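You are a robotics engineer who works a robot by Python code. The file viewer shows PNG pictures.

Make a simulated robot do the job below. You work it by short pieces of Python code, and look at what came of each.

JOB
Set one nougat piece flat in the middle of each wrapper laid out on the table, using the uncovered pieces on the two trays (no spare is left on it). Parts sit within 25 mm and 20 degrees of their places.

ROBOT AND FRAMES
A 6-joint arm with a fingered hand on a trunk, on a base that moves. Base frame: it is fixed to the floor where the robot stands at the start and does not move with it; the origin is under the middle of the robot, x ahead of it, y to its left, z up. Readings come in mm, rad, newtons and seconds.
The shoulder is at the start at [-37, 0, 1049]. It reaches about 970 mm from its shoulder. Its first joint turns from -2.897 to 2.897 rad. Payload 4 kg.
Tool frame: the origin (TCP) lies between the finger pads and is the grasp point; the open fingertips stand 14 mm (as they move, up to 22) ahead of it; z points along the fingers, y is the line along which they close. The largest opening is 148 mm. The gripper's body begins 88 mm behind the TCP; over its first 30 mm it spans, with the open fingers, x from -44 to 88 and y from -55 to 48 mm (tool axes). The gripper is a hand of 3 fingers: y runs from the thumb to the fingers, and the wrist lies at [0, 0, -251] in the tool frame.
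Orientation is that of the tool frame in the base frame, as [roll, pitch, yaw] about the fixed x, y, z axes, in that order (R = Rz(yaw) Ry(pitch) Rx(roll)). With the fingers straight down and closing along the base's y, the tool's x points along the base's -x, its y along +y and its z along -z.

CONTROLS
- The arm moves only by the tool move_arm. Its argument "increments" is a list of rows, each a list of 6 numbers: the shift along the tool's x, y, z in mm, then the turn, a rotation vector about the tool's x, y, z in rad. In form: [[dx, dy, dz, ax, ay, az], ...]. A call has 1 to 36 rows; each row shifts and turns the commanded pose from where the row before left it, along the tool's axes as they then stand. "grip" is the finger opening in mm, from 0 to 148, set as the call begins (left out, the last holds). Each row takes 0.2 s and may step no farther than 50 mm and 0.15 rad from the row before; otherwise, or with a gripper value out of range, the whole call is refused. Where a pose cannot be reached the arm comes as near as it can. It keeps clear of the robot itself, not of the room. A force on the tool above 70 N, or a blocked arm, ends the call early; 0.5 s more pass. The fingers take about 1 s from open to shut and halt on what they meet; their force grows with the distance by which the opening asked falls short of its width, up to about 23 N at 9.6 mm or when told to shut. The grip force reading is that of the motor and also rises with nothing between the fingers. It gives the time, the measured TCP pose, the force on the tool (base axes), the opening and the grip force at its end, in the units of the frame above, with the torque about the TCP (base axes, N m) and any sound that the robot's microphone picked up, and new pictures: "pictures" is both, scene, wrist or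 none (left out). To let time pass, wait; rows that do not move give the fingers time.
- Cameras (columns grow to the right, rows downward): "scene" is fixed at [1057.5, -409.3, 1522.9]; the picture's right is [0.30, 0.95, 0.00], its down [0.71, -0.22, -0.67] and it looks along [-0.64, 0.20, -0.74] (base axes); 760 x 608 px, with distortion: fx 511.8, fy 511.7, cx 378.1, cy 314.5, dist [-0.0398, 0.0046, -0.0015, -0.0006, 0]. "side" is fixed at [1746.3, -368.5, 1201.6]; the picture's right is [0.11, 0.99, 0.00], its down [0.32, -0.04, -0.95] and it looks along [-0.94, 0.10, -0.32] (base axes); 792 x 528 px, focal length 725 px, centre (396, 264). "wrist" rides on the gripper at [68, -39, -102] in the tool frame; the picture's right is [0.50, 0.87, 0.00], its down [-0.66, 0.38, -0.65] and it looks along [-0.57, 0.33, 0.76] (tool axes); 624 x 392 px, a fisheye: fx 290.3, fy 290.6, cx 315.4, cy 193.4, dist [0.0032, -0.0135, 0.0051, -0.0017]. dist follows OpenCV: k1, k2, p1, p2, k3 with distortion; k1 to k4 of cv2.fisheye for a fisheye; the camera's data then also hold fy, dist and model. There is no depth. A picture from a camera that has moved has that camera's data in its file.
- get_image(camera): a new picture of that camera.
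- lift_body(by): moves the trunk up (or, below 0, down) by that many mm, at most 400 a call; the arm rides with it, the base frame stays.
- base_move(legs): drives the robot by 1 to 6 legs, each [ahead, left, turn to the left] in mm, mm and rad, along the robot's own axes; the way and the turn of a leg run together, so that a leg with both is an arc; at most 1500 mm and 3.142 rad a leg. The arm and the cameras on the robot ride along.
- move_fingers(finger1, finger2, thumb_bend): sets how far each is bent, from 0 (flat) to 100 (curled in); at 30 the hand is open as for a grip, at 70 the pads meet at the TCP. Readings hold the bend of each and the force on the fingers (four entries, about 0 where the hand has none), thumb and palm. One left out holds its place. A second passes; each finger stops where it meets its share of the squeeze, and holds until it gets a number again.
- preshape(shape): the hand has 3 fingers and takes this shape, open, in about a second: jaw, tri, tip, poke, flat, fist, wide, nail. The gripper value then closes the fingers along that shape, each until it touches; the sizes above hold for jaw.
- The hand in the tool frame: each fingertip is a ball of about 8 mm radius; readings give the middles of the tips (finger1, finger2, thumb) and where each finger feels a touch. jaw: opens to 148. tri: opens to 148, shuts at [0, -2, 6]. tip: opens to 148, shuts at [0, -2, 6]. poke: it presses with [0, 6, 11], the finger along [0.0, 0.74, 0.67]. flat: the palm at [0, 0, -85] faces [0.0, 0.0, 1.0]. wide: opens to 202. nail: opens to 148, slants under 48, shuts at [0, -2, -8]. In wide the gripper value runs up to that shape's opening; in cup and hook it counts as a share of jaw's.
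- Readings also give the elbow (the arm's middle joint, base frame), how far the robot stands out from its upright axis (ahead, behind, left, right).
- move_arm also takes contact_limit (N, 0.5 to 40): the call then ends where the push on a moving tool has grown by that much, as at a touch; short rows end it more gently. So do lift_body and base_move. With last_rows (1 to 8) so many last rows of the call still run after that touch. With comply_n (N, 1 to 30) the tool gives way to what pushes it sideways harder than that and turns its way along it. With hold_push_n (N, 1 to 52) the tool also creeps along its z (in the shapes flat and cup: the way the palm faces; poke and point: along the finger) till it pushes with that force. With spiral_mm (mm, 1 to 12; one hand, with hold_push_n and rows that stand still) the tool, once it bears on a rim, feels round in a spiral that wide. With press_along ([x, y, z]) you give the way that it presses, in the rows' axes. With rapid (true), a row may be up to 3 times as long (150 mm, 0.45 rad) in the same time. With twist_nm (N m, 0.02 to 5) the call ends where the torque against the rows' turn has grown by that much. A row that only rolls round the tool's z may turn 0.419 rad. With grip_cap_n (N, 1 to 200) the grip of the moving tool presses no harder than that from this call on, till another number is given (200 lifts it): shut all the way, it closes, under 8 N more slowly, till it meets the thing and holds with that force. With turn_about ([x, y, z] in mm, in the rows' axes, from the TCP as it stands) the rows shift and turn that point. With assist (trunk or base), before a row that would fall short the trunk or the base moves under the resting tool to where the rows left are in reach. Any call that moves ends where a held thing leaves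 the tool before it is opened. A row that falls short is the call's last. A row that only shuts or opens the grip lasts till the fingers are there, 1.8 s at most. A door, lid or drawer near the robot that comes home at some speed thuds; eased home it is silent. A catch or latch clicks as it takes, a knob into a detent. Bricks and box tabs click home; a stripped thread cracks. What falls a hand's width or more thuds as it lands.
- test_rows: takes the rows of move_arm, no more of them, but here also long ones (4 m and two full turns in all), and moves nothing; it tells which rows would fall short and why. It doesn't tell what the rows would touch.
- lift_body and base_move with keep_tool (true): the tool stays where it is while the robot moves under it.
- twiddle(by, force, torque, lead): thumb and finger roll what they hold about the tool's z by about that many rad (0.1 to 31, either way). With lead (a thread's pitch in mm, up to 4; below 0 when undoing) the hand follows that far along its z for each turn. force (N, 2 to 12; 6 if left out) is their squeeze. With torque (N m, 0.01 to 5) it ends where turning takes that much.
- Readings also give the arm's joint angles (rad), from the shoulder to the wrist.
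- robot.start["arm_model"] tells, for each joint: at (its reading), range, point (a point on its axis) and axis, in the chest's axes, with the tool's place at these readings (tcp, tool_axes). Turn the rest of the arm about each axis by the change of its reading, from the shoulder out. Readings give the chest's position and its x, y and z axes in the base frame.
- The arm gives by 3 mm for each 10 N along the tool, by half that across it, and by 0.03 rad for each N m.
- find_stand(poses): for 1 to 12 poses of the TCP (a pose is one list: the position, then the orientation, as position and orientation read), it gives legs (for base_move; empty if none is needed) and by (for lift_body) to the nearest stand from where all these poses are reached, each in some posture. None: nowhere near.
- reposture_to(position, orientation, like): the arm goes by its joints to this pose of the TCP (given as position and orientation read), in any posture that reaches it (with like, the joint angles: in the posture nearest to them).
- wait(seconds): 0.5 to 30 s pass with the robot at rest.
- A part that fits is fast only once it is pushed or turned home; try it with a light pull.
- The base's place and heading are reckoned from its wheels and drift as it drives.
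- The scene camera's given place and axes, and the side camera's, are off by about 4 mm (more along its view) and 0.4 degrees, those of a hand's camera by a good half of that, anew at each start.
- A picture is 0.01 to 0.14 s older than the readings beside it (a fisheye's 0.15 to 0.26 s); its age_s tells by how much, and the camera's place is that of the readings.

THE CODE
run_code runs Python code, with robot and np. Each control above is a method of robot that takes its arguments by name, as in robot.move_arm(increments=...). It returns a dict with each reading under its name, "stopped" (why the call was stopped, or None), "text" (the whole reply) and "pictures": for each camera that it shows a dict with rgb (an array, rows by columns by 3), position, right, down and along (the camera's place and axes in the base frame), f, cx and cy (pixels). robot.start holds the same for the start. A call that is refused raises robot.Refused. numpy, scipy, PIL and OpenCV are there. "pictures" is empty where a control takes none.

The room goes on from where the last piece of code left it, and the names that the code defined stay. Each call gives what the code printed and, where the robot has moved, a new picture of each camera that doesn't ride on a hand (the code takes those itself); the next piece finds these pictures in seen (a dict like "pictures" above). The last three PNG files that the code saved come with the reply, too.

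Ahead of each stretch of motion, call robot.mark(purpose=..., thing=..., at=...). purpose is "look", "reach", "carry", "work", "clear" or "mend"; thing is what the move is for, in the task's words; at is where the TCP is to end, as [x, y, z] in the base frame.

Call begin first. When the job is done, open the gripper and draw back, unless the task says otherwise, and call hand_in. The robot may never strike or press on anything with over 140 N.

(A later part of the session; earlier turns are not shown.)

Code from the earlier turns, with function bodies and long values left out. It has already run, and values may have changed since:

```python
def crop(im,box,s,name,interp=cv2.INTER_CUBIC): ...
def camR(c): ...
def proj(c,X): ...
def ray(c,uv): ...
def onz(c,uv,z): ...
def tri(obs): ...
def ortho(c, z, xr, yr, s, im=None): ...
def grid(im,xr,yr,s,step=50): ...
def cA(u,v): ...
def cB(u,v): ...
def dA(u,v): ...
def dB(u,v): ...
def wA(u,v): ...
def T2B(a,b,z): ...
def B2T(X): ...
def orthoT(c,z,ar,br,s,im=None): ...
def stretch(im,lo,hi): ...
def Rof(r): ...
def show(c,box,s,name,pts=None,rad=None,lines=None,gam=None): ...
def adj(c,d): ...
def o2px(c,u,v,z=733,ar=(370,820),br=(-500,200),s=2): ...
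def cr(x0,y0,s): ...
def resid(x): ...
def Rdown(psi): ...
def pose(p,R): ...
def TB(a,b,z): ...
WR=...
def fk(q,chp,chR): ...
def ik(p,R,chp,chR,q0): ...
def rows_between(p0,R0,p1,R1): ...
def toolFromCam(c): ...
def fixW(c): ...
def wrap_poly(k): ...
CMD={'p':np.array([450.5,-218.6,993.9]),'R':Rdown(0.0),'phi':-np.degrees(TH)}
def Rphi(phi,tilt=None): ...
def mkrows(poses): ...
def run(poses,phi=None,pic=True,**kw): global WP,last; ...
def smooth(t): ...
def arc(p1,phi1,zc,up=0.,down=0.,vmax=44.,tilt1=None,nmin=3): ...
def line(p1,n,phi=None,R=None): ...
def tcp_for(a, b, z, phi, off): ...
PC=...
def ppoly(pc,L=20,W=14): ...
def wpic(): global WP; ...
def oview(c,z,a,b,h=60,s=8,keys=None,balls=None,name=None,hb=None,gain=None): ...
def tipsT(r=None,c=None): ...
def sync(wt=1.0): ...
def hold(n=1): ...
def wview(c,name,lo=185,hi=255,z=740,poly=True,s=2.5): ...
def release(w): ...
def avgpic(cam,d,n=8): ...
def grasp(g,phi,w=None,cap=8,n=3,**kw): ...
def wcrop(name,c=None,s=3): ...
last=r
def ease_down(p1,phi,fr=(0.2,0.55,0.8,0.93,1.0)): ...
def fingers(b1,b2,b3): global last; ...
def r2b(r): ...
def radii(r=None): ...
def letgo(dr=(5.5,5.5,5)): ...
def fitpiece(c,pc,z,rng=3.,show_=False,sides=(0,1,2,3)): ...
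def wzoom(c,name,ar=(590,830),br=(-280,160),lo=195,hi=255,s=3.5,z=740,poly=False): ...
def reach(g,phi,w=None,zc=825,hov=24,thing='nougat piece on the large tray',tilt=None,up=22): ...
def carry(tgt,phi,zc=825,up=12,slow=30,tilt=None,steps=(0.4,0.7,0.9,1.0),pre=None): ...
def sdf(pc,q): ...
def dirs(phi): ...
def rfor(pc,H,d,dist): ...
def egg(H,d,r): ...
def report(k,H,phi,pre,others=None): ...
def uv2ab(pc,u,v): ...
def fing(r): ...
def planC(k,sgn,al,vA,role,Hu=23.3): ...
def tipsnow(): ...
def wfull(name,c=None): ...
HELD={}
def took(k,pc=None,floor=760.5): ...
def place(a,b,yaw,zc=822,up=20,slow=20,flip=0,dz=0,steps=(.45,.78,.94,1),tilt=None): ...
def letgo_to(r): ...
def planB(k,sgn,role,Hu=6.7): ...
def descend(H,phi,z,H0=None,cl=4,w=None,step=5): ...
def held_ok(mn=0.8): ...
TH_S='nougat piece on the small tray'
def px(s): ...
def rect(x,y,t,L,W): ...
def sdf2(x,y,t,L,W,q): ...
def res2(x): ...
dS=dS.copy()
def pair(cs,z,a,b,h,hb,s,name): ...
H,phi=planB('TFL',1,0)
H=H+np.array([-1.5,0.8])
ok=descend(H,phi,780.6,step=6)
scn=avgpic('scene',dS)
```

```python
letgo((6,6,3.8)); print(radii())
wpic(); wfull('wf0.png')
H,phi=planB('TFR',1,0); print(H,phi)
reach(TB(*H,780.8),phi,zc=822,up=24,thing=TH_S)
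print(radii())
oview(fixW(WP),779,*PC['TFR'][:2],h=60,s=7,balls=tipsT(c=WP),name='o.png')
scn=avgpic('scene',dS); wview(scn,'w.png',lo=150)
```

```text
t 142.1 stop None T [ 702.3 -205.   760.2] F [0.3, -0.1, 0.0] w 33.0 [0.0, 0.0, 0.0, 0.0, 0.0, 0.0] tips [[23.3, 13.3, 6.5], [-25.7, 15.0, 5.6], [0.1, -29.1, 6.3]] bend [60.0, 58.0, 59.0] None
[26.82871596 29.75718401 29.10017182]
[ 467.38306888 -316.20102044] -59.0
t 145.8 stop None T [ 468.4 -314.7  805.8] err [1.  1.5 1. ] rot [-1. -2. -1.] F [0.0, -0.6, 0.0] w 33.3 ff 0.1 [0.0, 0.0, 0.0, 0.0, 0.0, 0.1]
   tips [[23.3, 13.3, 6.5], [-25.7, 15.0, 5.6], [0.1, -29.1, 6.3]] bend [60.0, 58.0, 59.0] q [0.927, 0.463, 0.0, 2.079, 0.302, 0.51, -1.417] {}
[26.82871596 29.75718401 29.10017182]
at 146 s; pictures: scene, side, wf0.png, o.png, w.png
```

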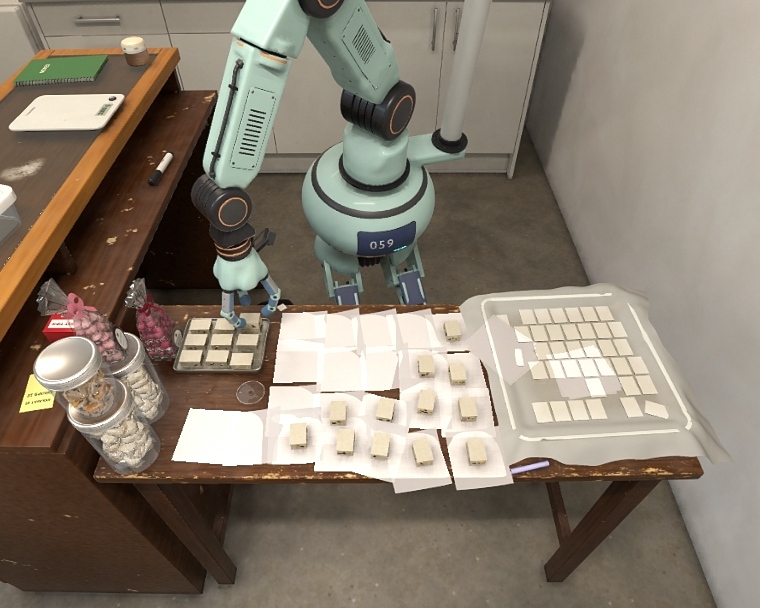

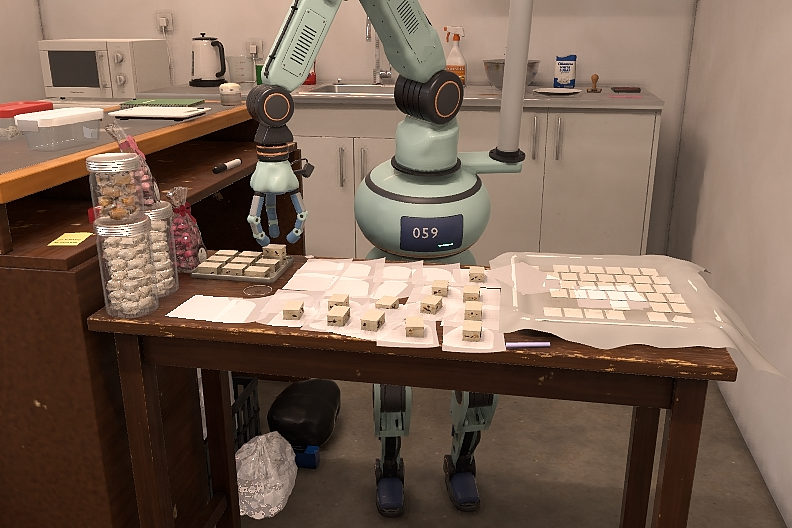

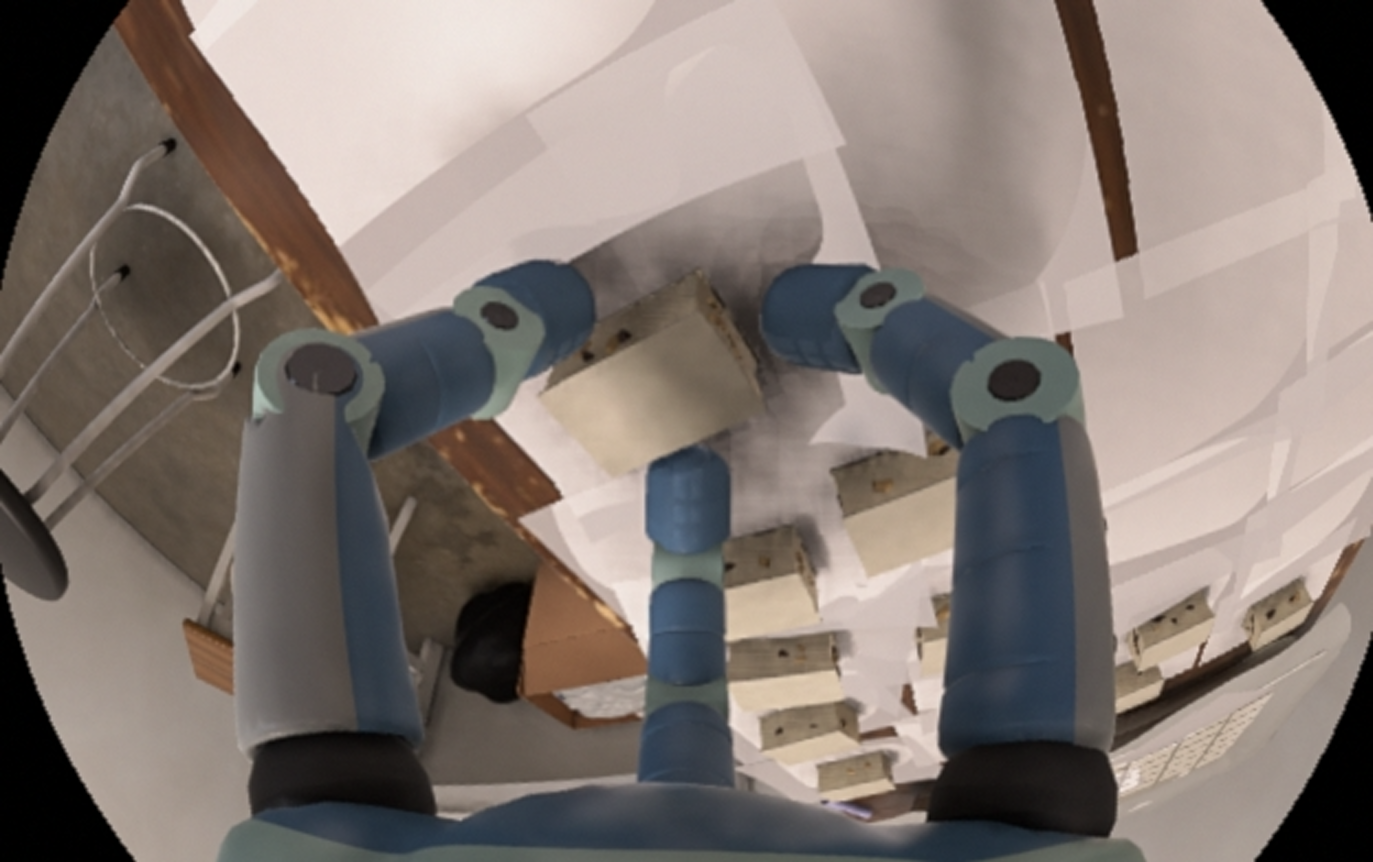

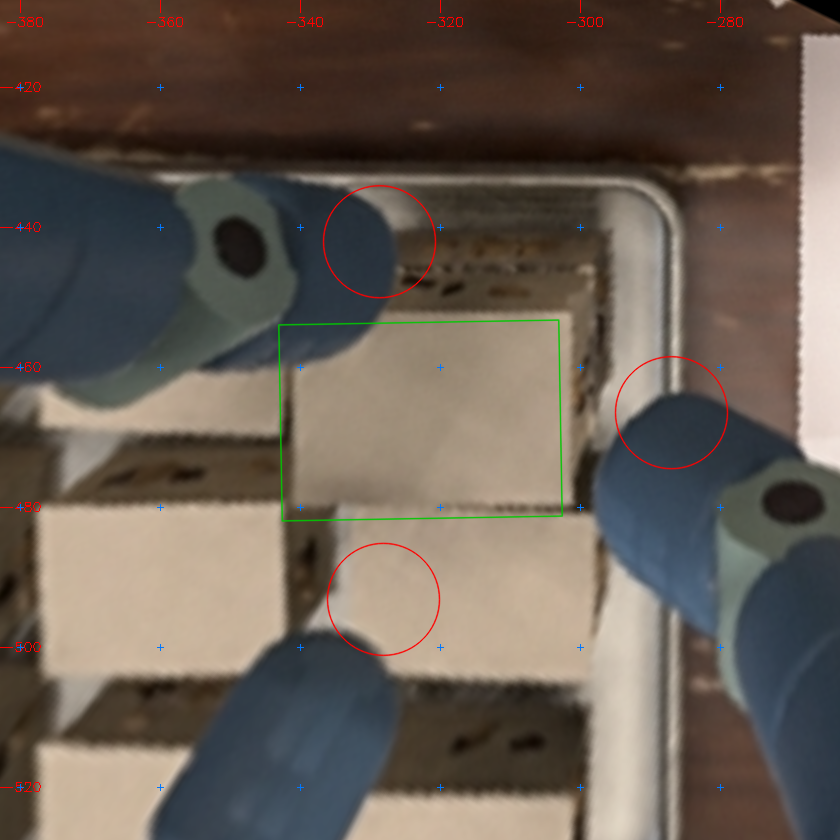

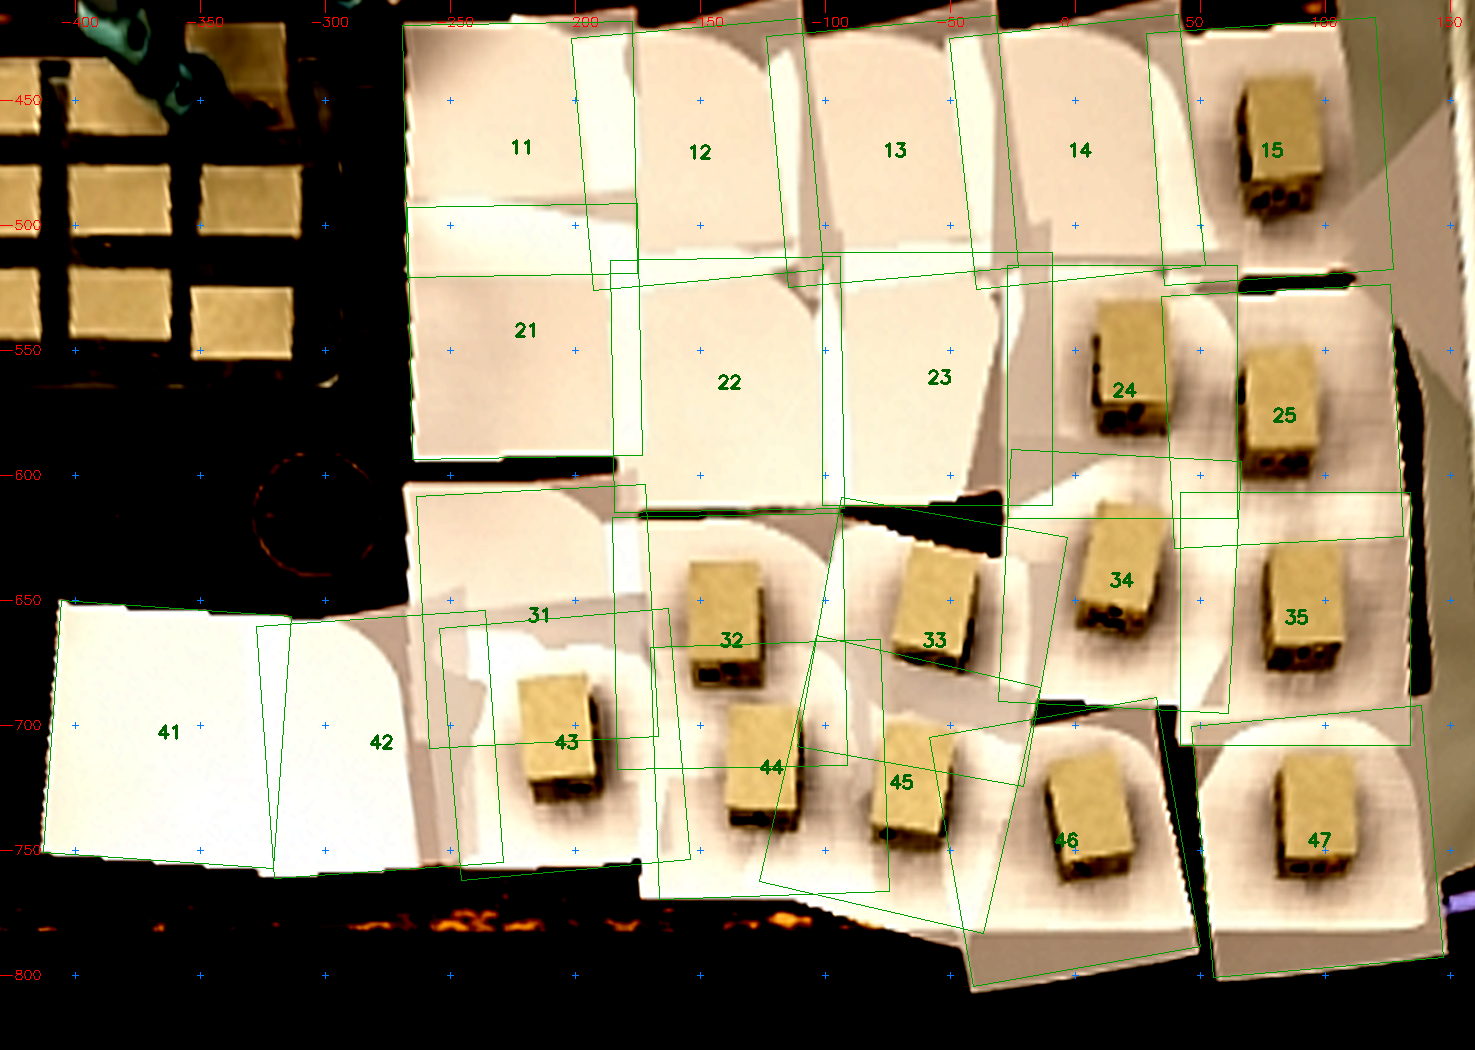

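```python
H=H+np.array([-1.3,0.0])
ok=descend(H,phi,780.4,step=6)
if ok:
    fingers(*r2b([18.3,21.3,21.3])); print(radii(), held_ok())
    wpic(); oview(fixW(WP),779,*PC['TFR'][:2],h=50,s=8,balls=tipsT(c=WP),name='o0.png')
    if held_ok():
        took('TFR',pc=(466.5,-321.8,90.5,779),floor=761); HELD['dphi']+=180
        place(652.5,-218,3,zc=812,up=14,slow=24,dz=0.3)
        print(radii(),held_ok())
        scn=avgpic('scene',dS); oview(scn,758,665,-215,h=70,s=6,keys=[],name='o.png'); wfull('wf.png')
```

```text
t 147.1 stop None T [ 466.2 -317.3  782.4] err [ 0.1 -1.1  2. ] rot [ 1. -1. -1.] F [-0.4, 0.5, 0.1] w 33.3 ff 0.1 [0.0, 0.0, 0.1, 0.0, 0.1, 0.0]
   tips [[23.3, 13.3, 6.5], [-25.7, 15.0, 5.6], [0.1, -29.1, 6.3]] bend [60.0, 58.0, 59.0] q [0.923, 0.517, 0.0, 2.08, 0.335, 0.457, -1.454] {}
   r [26.8 29.8 29.1] cam [ 464.5 -315.9  780.9]
t 148.3 stop None T [ 466.2 -317.2  782.5] F [0.8, 0.1, 0.3] w 22.2 [3.5, 3.9, 0.0, 0.0, 3.1, 0.0] tips [[16.5, 9.0, 6.3], [-19.6, 11.1, 6.0], [0.8, -24.6, 5.2]] bend [63.0, 62.0, 62.0] [[11.9, 6.6, 5.8], [-16.7, 6.4, 6.7], [-3.0, -17.2, 6.0]]
[18.79494613 22.52487514 24.61300469] True
{'off': array([-5.10104239, -1.95409413]), 'dphi': np.float64(-149.5), 'h': np.float64(20.27780467424884)}
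t 152.4 stop None T [ 646.3 -219.4  760.3] err [-0.9 -0.2  0.1] rot [-5. -6. -5.] F [-0.2, 0.1, 0.6] w 20.5 ff 4.8 [2.3, 3.8, 0.0, 0.1, 3.5, 0.1]
   tips [[14.1, 8.9, 5.1], [-19.7, 12.4, 5.7], [0.3, -23.5, 5.9]] bend [65.0, 62.0, 61.0] q [0.581, 0.717, 0.0, 1.614, 0.161, 0.658, -2.548] {'touch': [[8.6, 6.8, 5.6], [-16.9, 6.3, 6.2], [-3.5, -17.4, 6.0]]}
[16.67393175 23.2776717  23.50191482] True
at 153 s; pictures: scene, side, o0.png, o.png, wf.png
```

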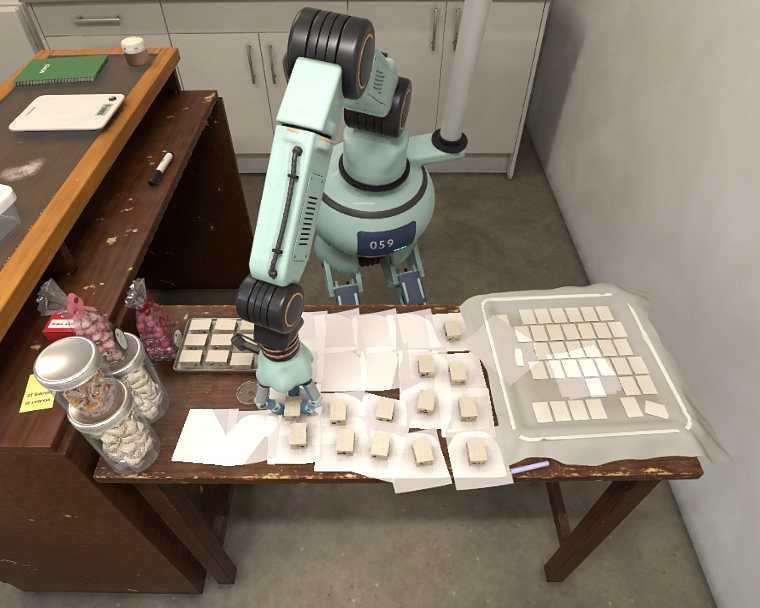

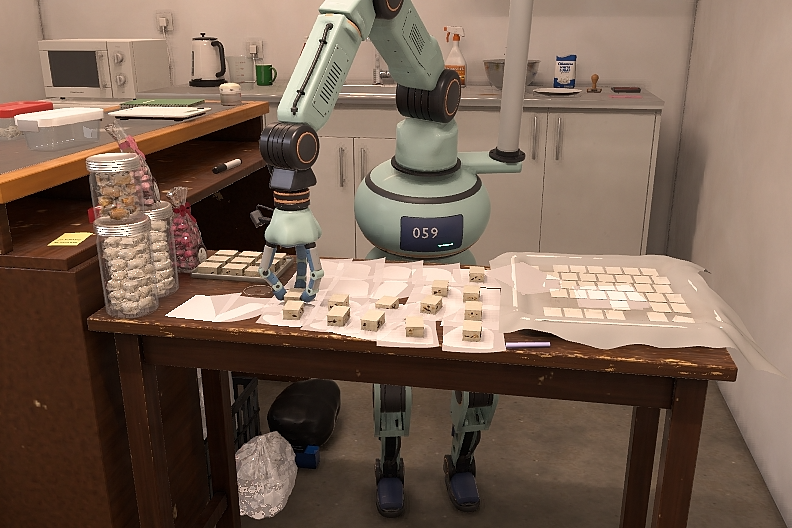

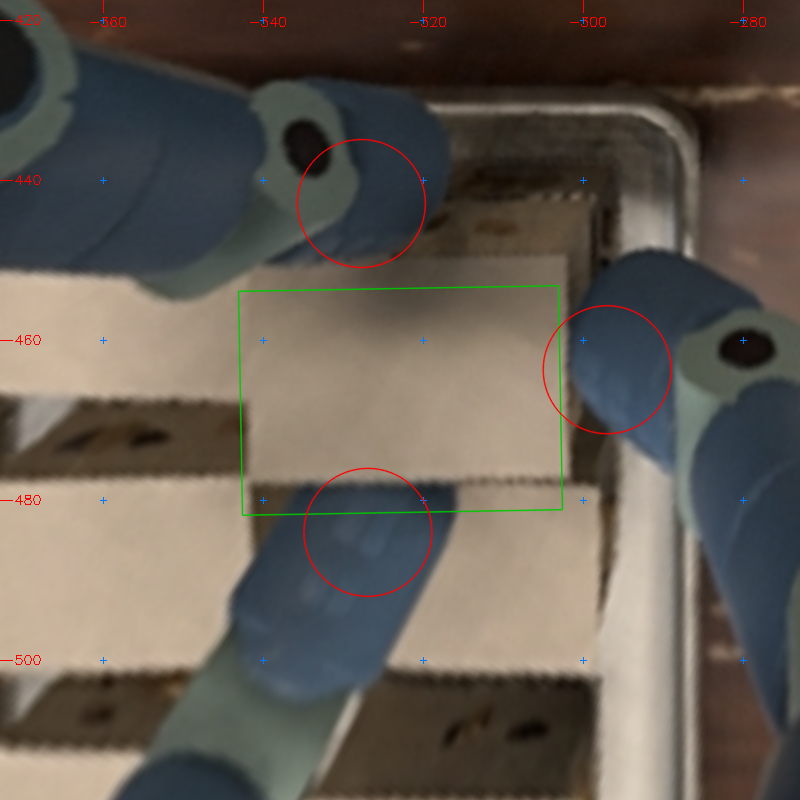

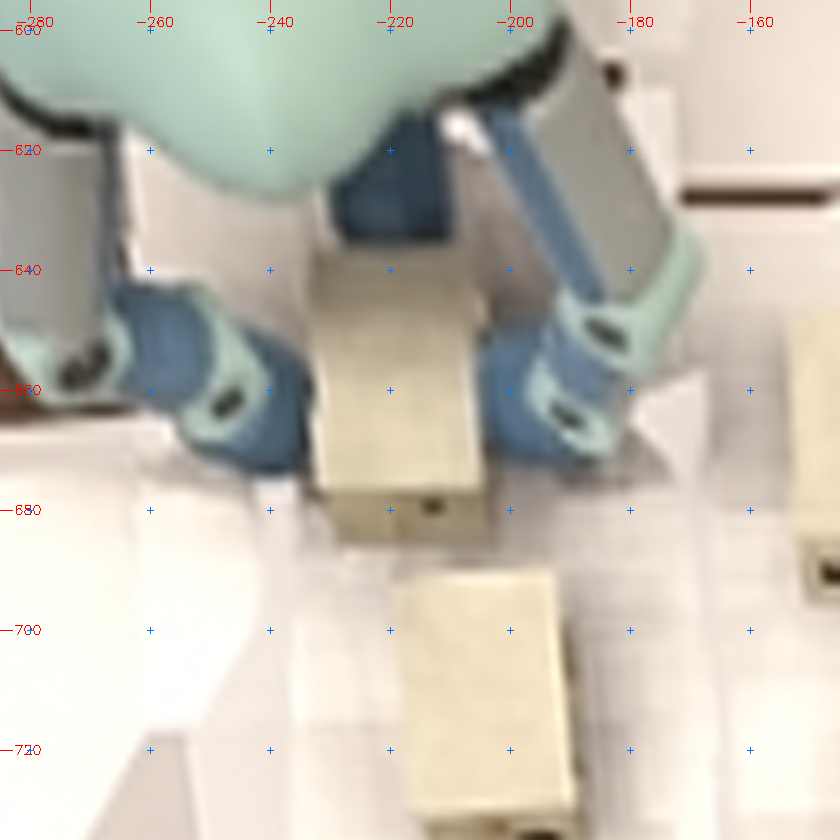

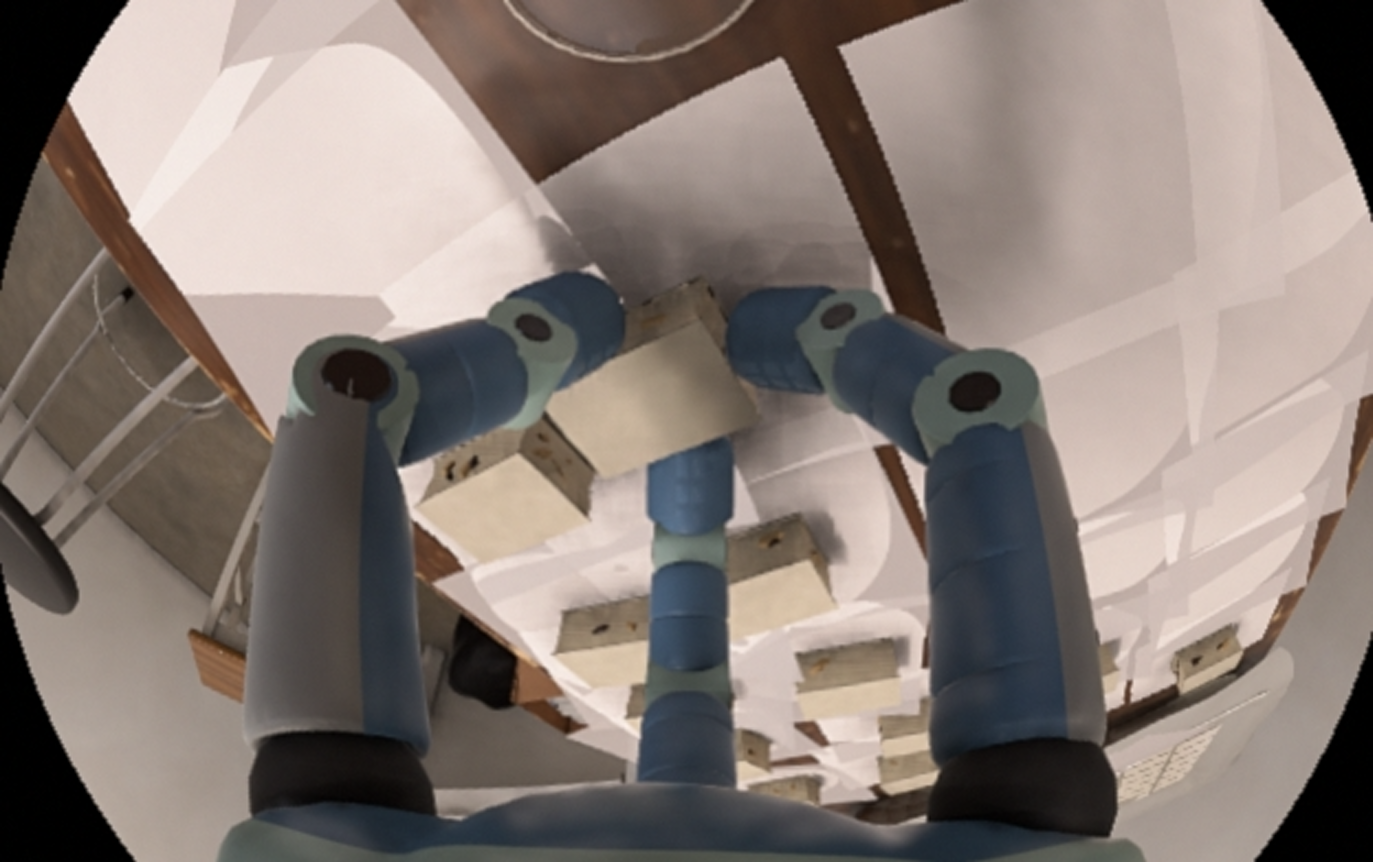

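```python
letgo_to([23.3,27.2,25.7]); print(radii())
wpic(); wfull('wf0.png')
H,phi=planB('NR',1,0); print(H,phi)
report('NR',H,phi,radii())
```

```text
t 153.7 stop None T [ 646.2 -219.4  760.4] F [0.4, 0.2, -0.4] w 30.3 [0.0, 0.0, 0.0, 0.1, 0.1, 0.1] tips [[21.0, 13.1, 6.3], [-24.9, 13.5, 6.6], [0.4, -26.9, 5.9]] bend [61.0, 59.0, 59.0] None
[24.75095958 28.3241946  26.90297381]
[ 555.07538555 -319.50229592] -61.5
  f1 touch r 21.4 at uv [28.1 -0. ]  pre r 24.8 own gap 3.5  others (26.5, 'MR')
  f2 touch r 25.5 at uv [ -6.1 -22.1]  pre r 28.3 own gap 2.5  others (18.0, 'NC')
  f3 touch r 25.5 at uv [-6.1 22.1]  pre r 26.9 own gap 1.3  others (-0.9, 'MR')
at 154 s; pictures: scene, side, wf0.png
```

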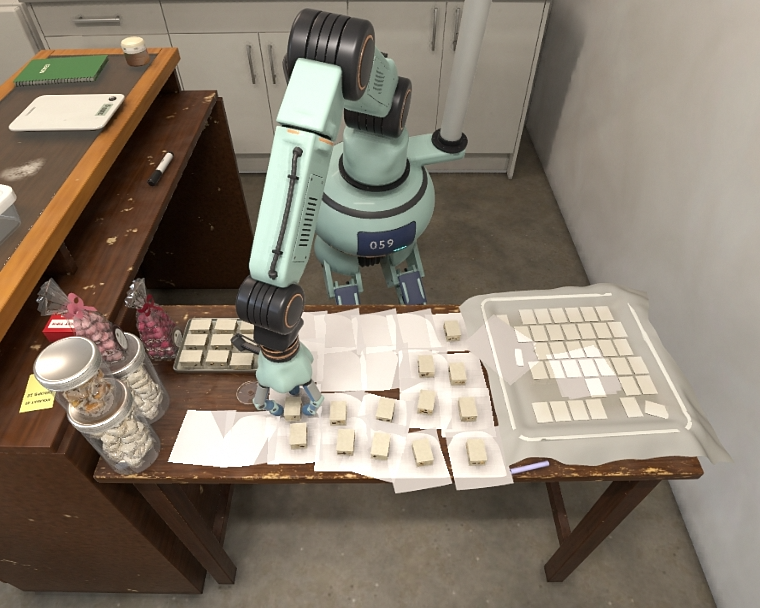

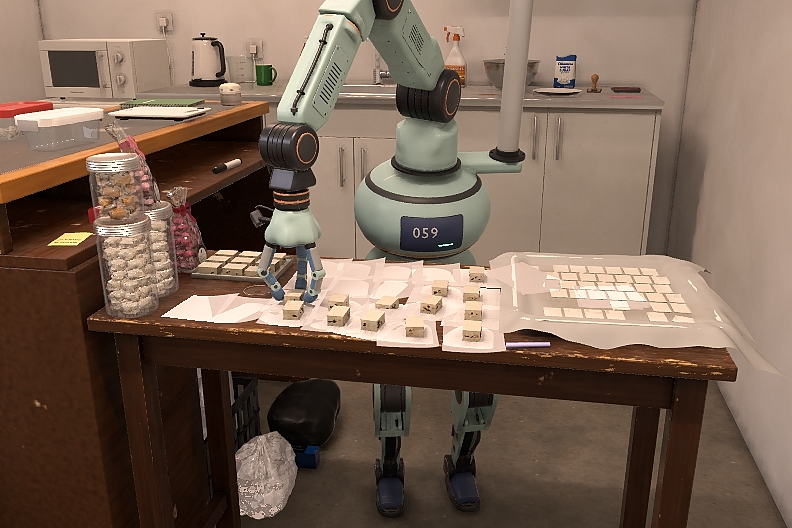

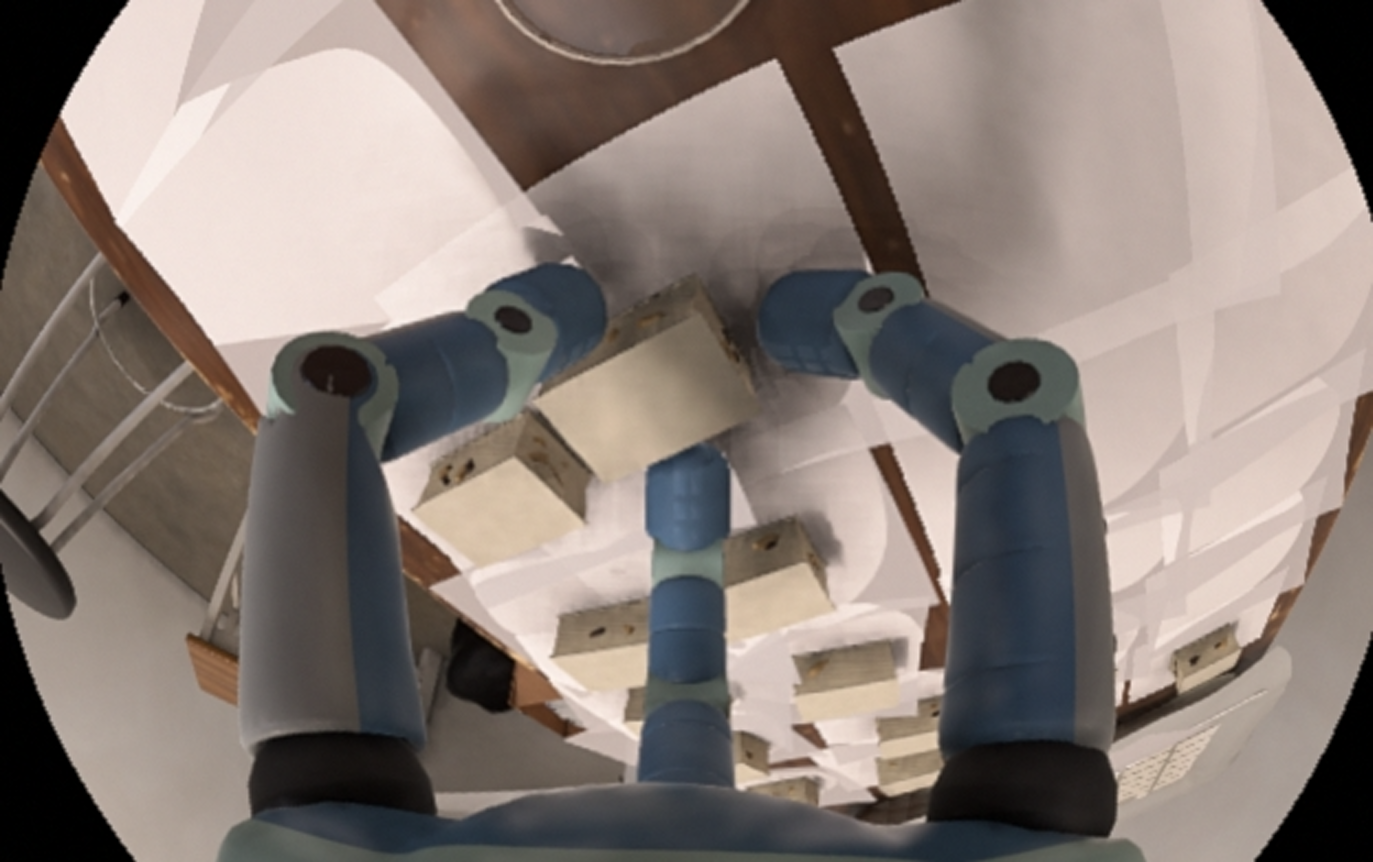

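```python
reach(TB(*H,765),phi,zc=800,up=24,hov=20,thing=TH_S)
print(radii(),B2T(toolFromCam(WP)[0]).round(1))
oview(fixW(WP),761,*PC['NR'][:2],h=60,s=7,balls=tipsT(c=WP),name='o.png')
scn=avgpic('scene',dS); wview(scn,'w.png',lo=150)
```

```text
t 157.2 stop None T [ 555.5 -319.1  785. ] err [0.4 0.4 0. ] rot [-0. -4.  5.] F [0.5, 1.1, -0.1] w 30.2 ff 0.1 [0.0, 0.0, 0.0, 0.0, 0.0, 0.1]
   tips [[21.0, 13.1, 6.3], [-24.9, 13.5, 6.6], [0.4, -26.9, 5.9]] bend [61.0, 59.0, 59.0] q [0.829, 0.618, 0.0, 1.805, 0.237, 0.609, -1.211] {}
[24.75095958 28.3241946  26.90297381] [ 554.6 -318.4  783. ]
at 157 s; pictures: scene, side, o.png, w.png
```

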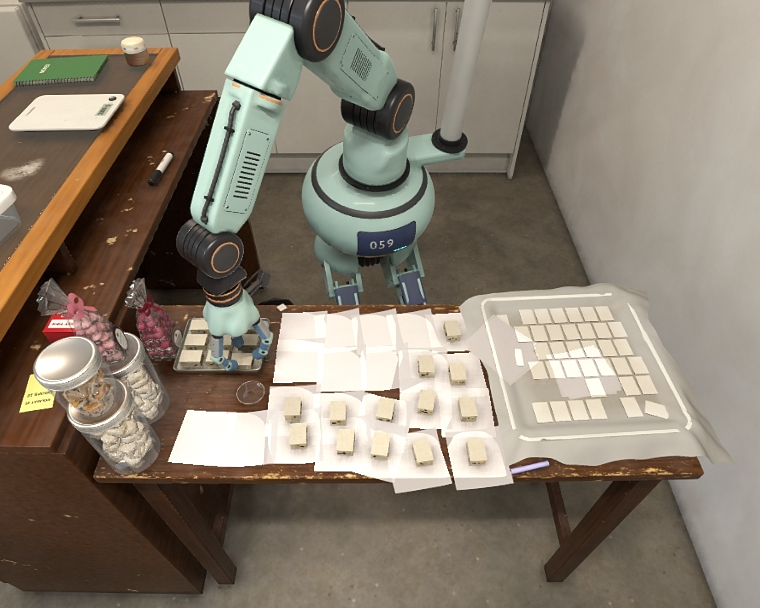

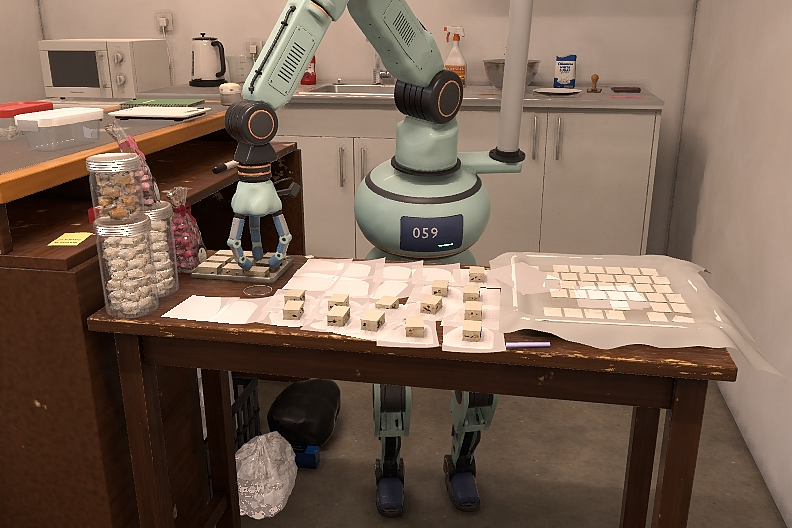

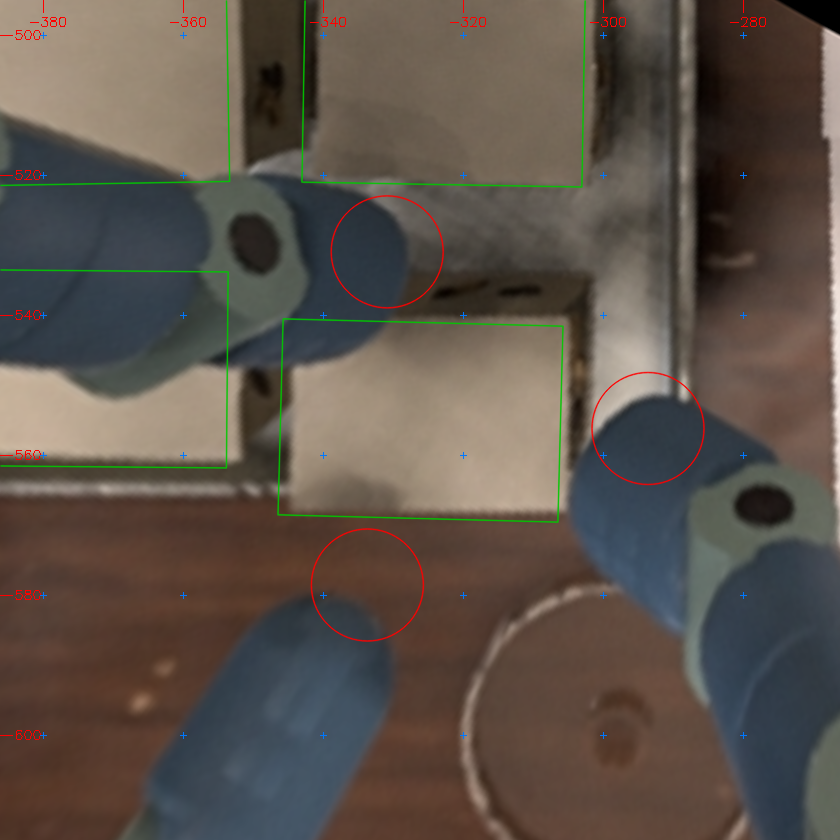

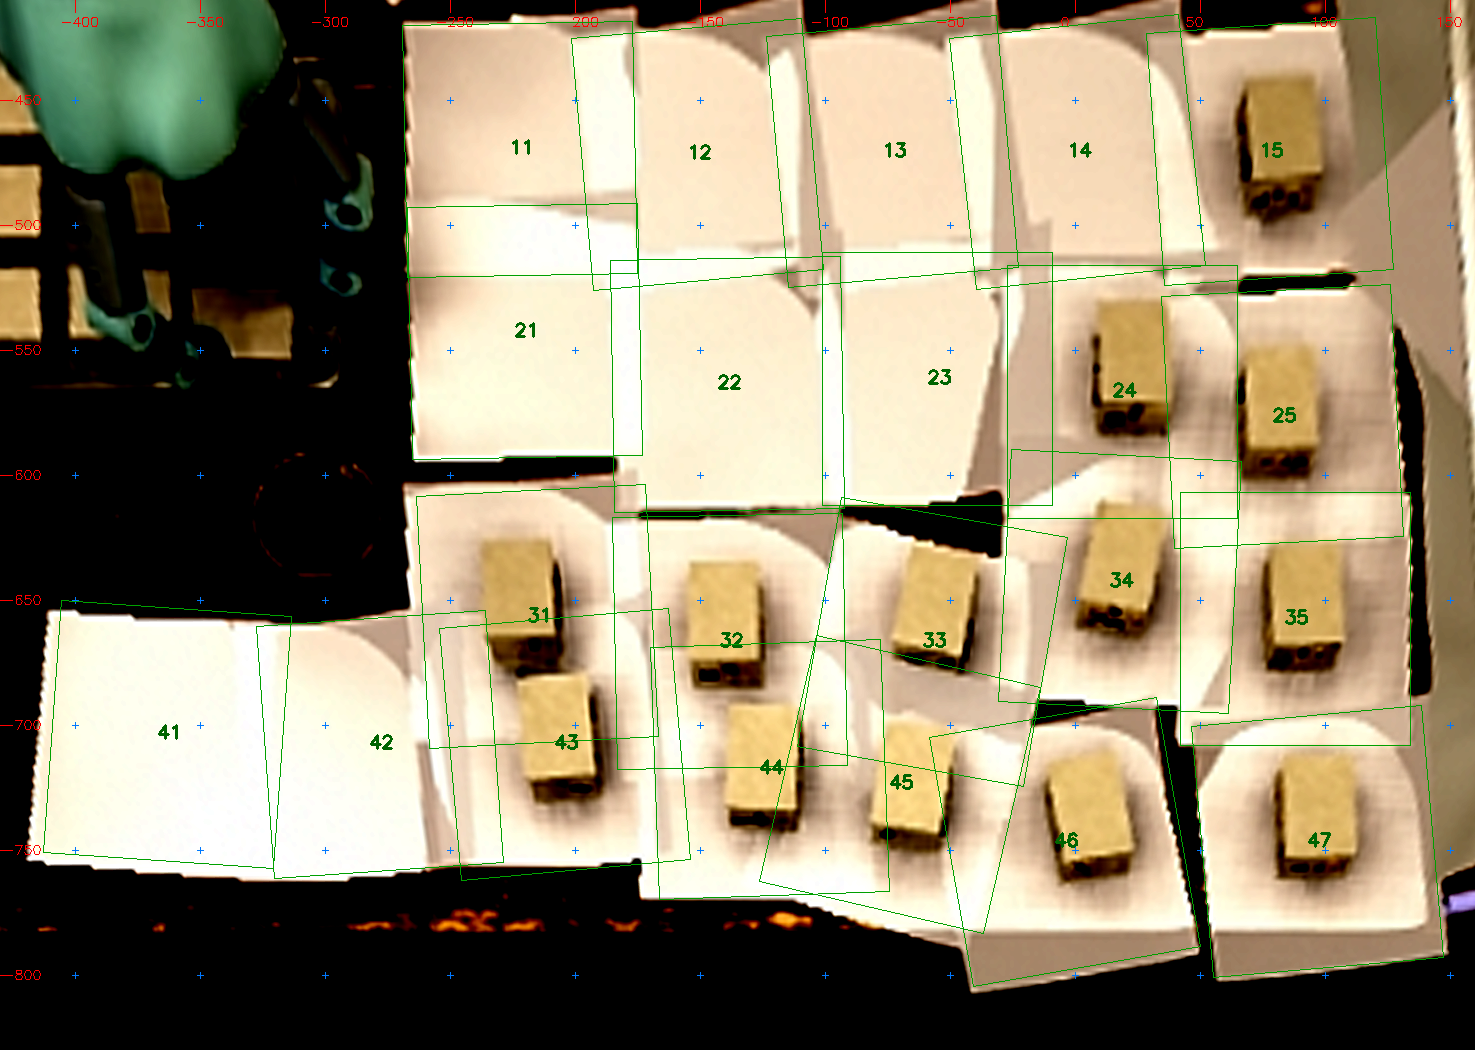

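```python
WR['41']=(707.5,-369.5,-4.5); WR['42']=(710,-283,4); WR['31']=(654.5,-219,3)
H=H+np.array([-0.3,0.0]); phi=-60.8
ok=descend(H,phi,764.8,cl=3,step=4.2)
oview(fixW(WP),761,*PC['NR'][:2],h=50,s=8,balls=tipsT(c=WP),name='o.png'); wfull('wf.png')
```

```text
t 158.5 stop None T [ 556.8 -319.3  765.9] err [2.  0.3 1.1] rot [ 1. -3.  2.] F [-0.3, 0.3, -0.4] w 30.2 ff 0.1 [0.1, 0.0, 0.0, 0.0, 0.0, 0.1]
   tips [[21.0, 13.1, 6.3], [-24.9, 13.5, 6.6], [0.4, -26.9, 5.9]] bend [61.0, 59.0, 59.0] q [0.822, 0.656, 0.0, 1.798, 0.248, 0.576, -1.229] {}
   r [24.8 28.3 26.9] cam [ 555.9 -318.6  766. ]
at 159 s; pictures: scene, side, o.png, wf.png
```

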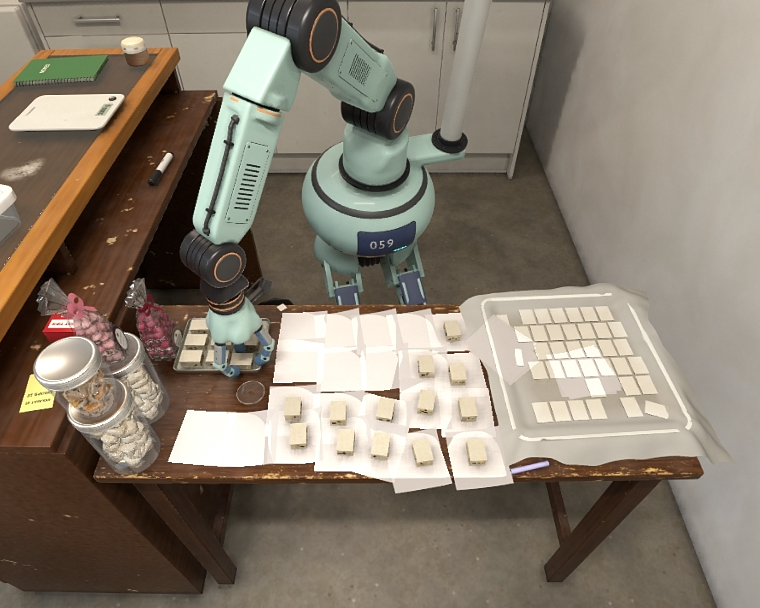

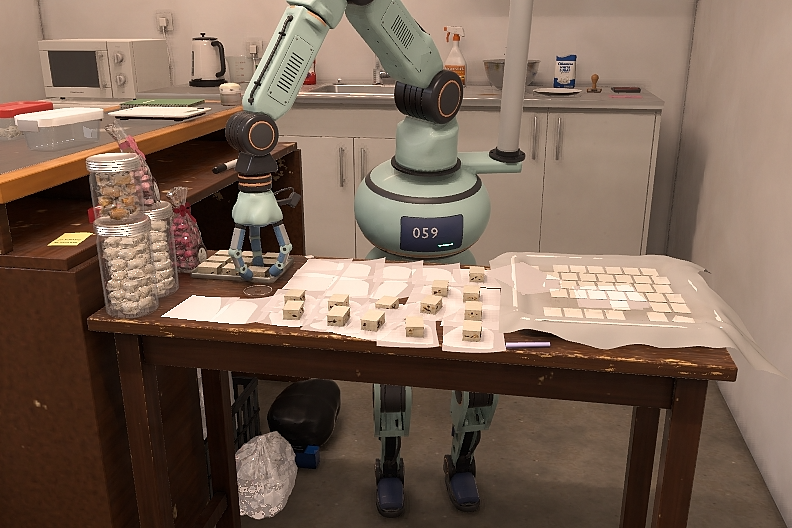

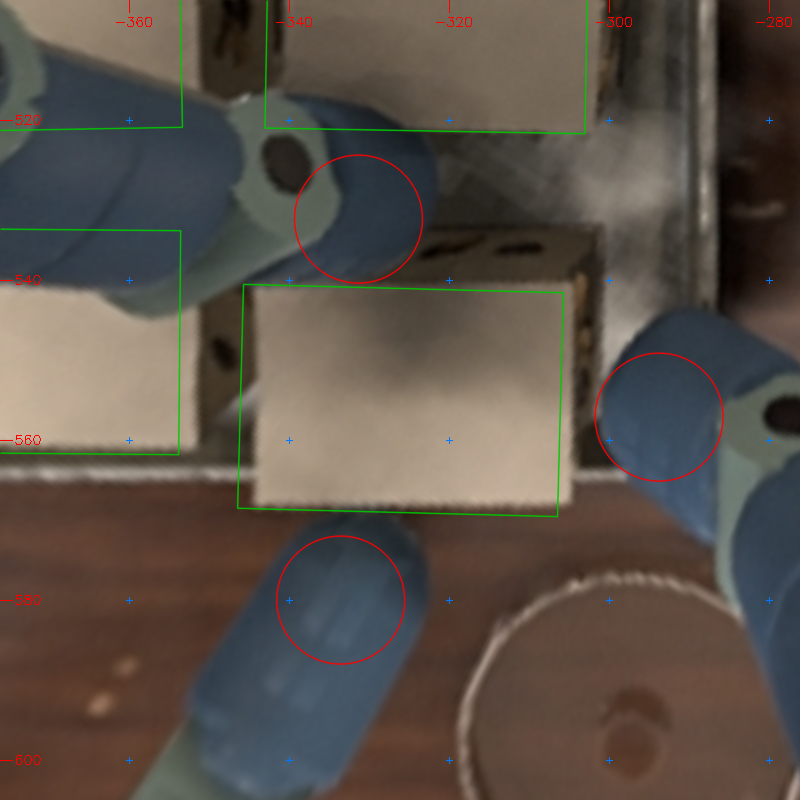

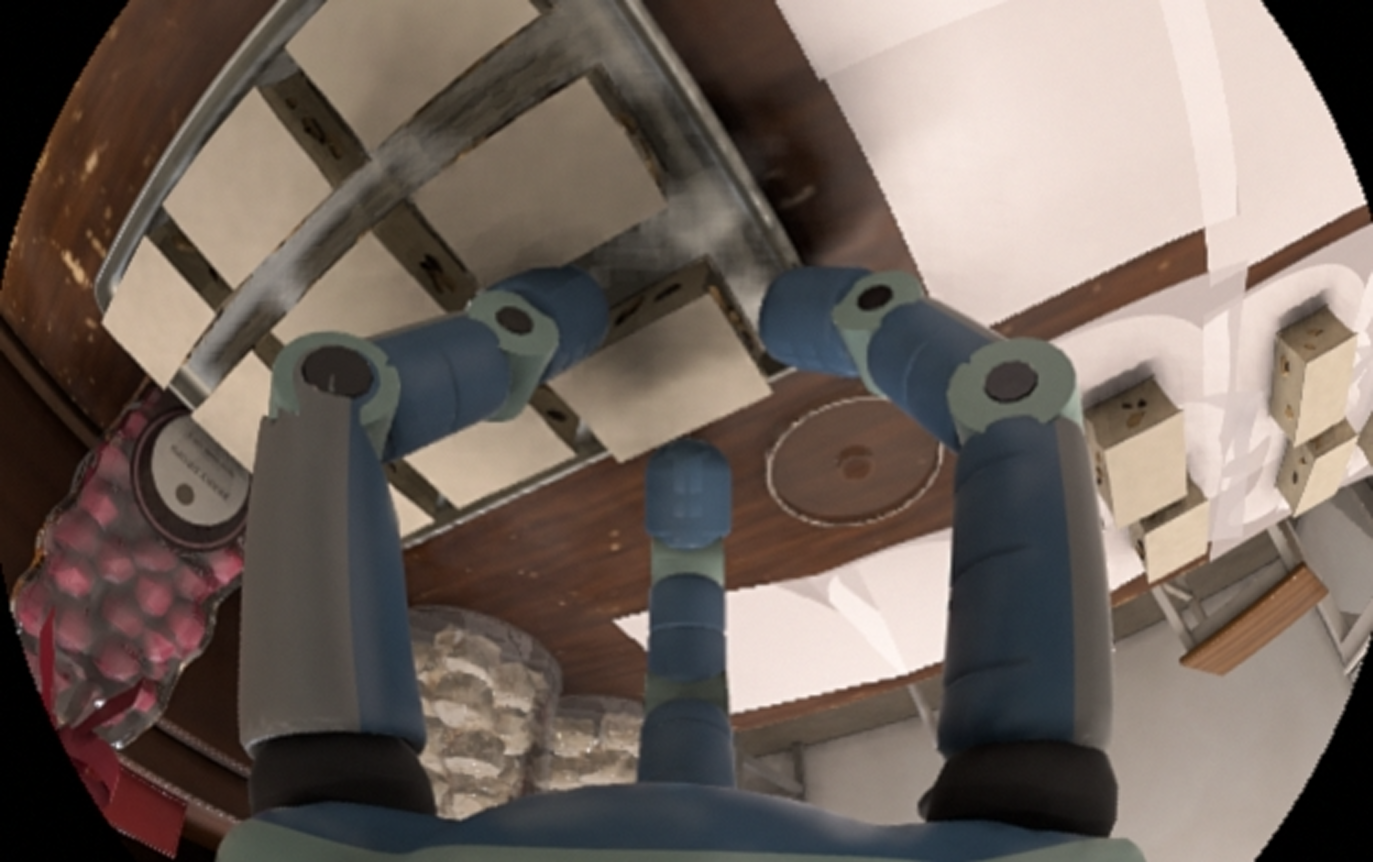

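```python
H=H+np.array([-0.9,0.0])
run([(TB(*H,763.4),CMD['R'])],phi=phi,contact_limit=3); wpic(); print(B2T(toolFromCam(WP)[0]).round(1))
f=np.array(last['finger forces'])
if not last['stopped'] and f.max()<1.5:
    fingers(*r2b([18.3,21.3,21.3])); print(radii(), held_ok())
wpic(); oview(fixW(WP),761,*PC['NR'][:2],h=50,s=8,balls=tipsT(c=WP),name='o.png'); wfull('wf.png')
```

```text
t 159.2 stop None T [ 555.  -319.2  765. ] err [1.1 0.3 1.6] rot [ 1. -4.  2.] F [-0.2, 0.1, 2.2] w 29.1 ff 1.0 [2.0, 0.0, 0.1, 0.1, 0.1, 0.0]
   tips [[20.7, 12.2, 5.8], [-24.9, 13.5, 6.6], [0.4, -26.9, 5.9]] bend [62.0, 59.0, 59.0] q [0.824, 0.658, 0.0, 1.803, 0.251, 0.571, -1.236] {'touch': [[23.1, 13.6, 13.0], None, None]}
[ 552.  -318.6  762.6]
at 159 s; pictures: scene, side, o.png, wf.png
```

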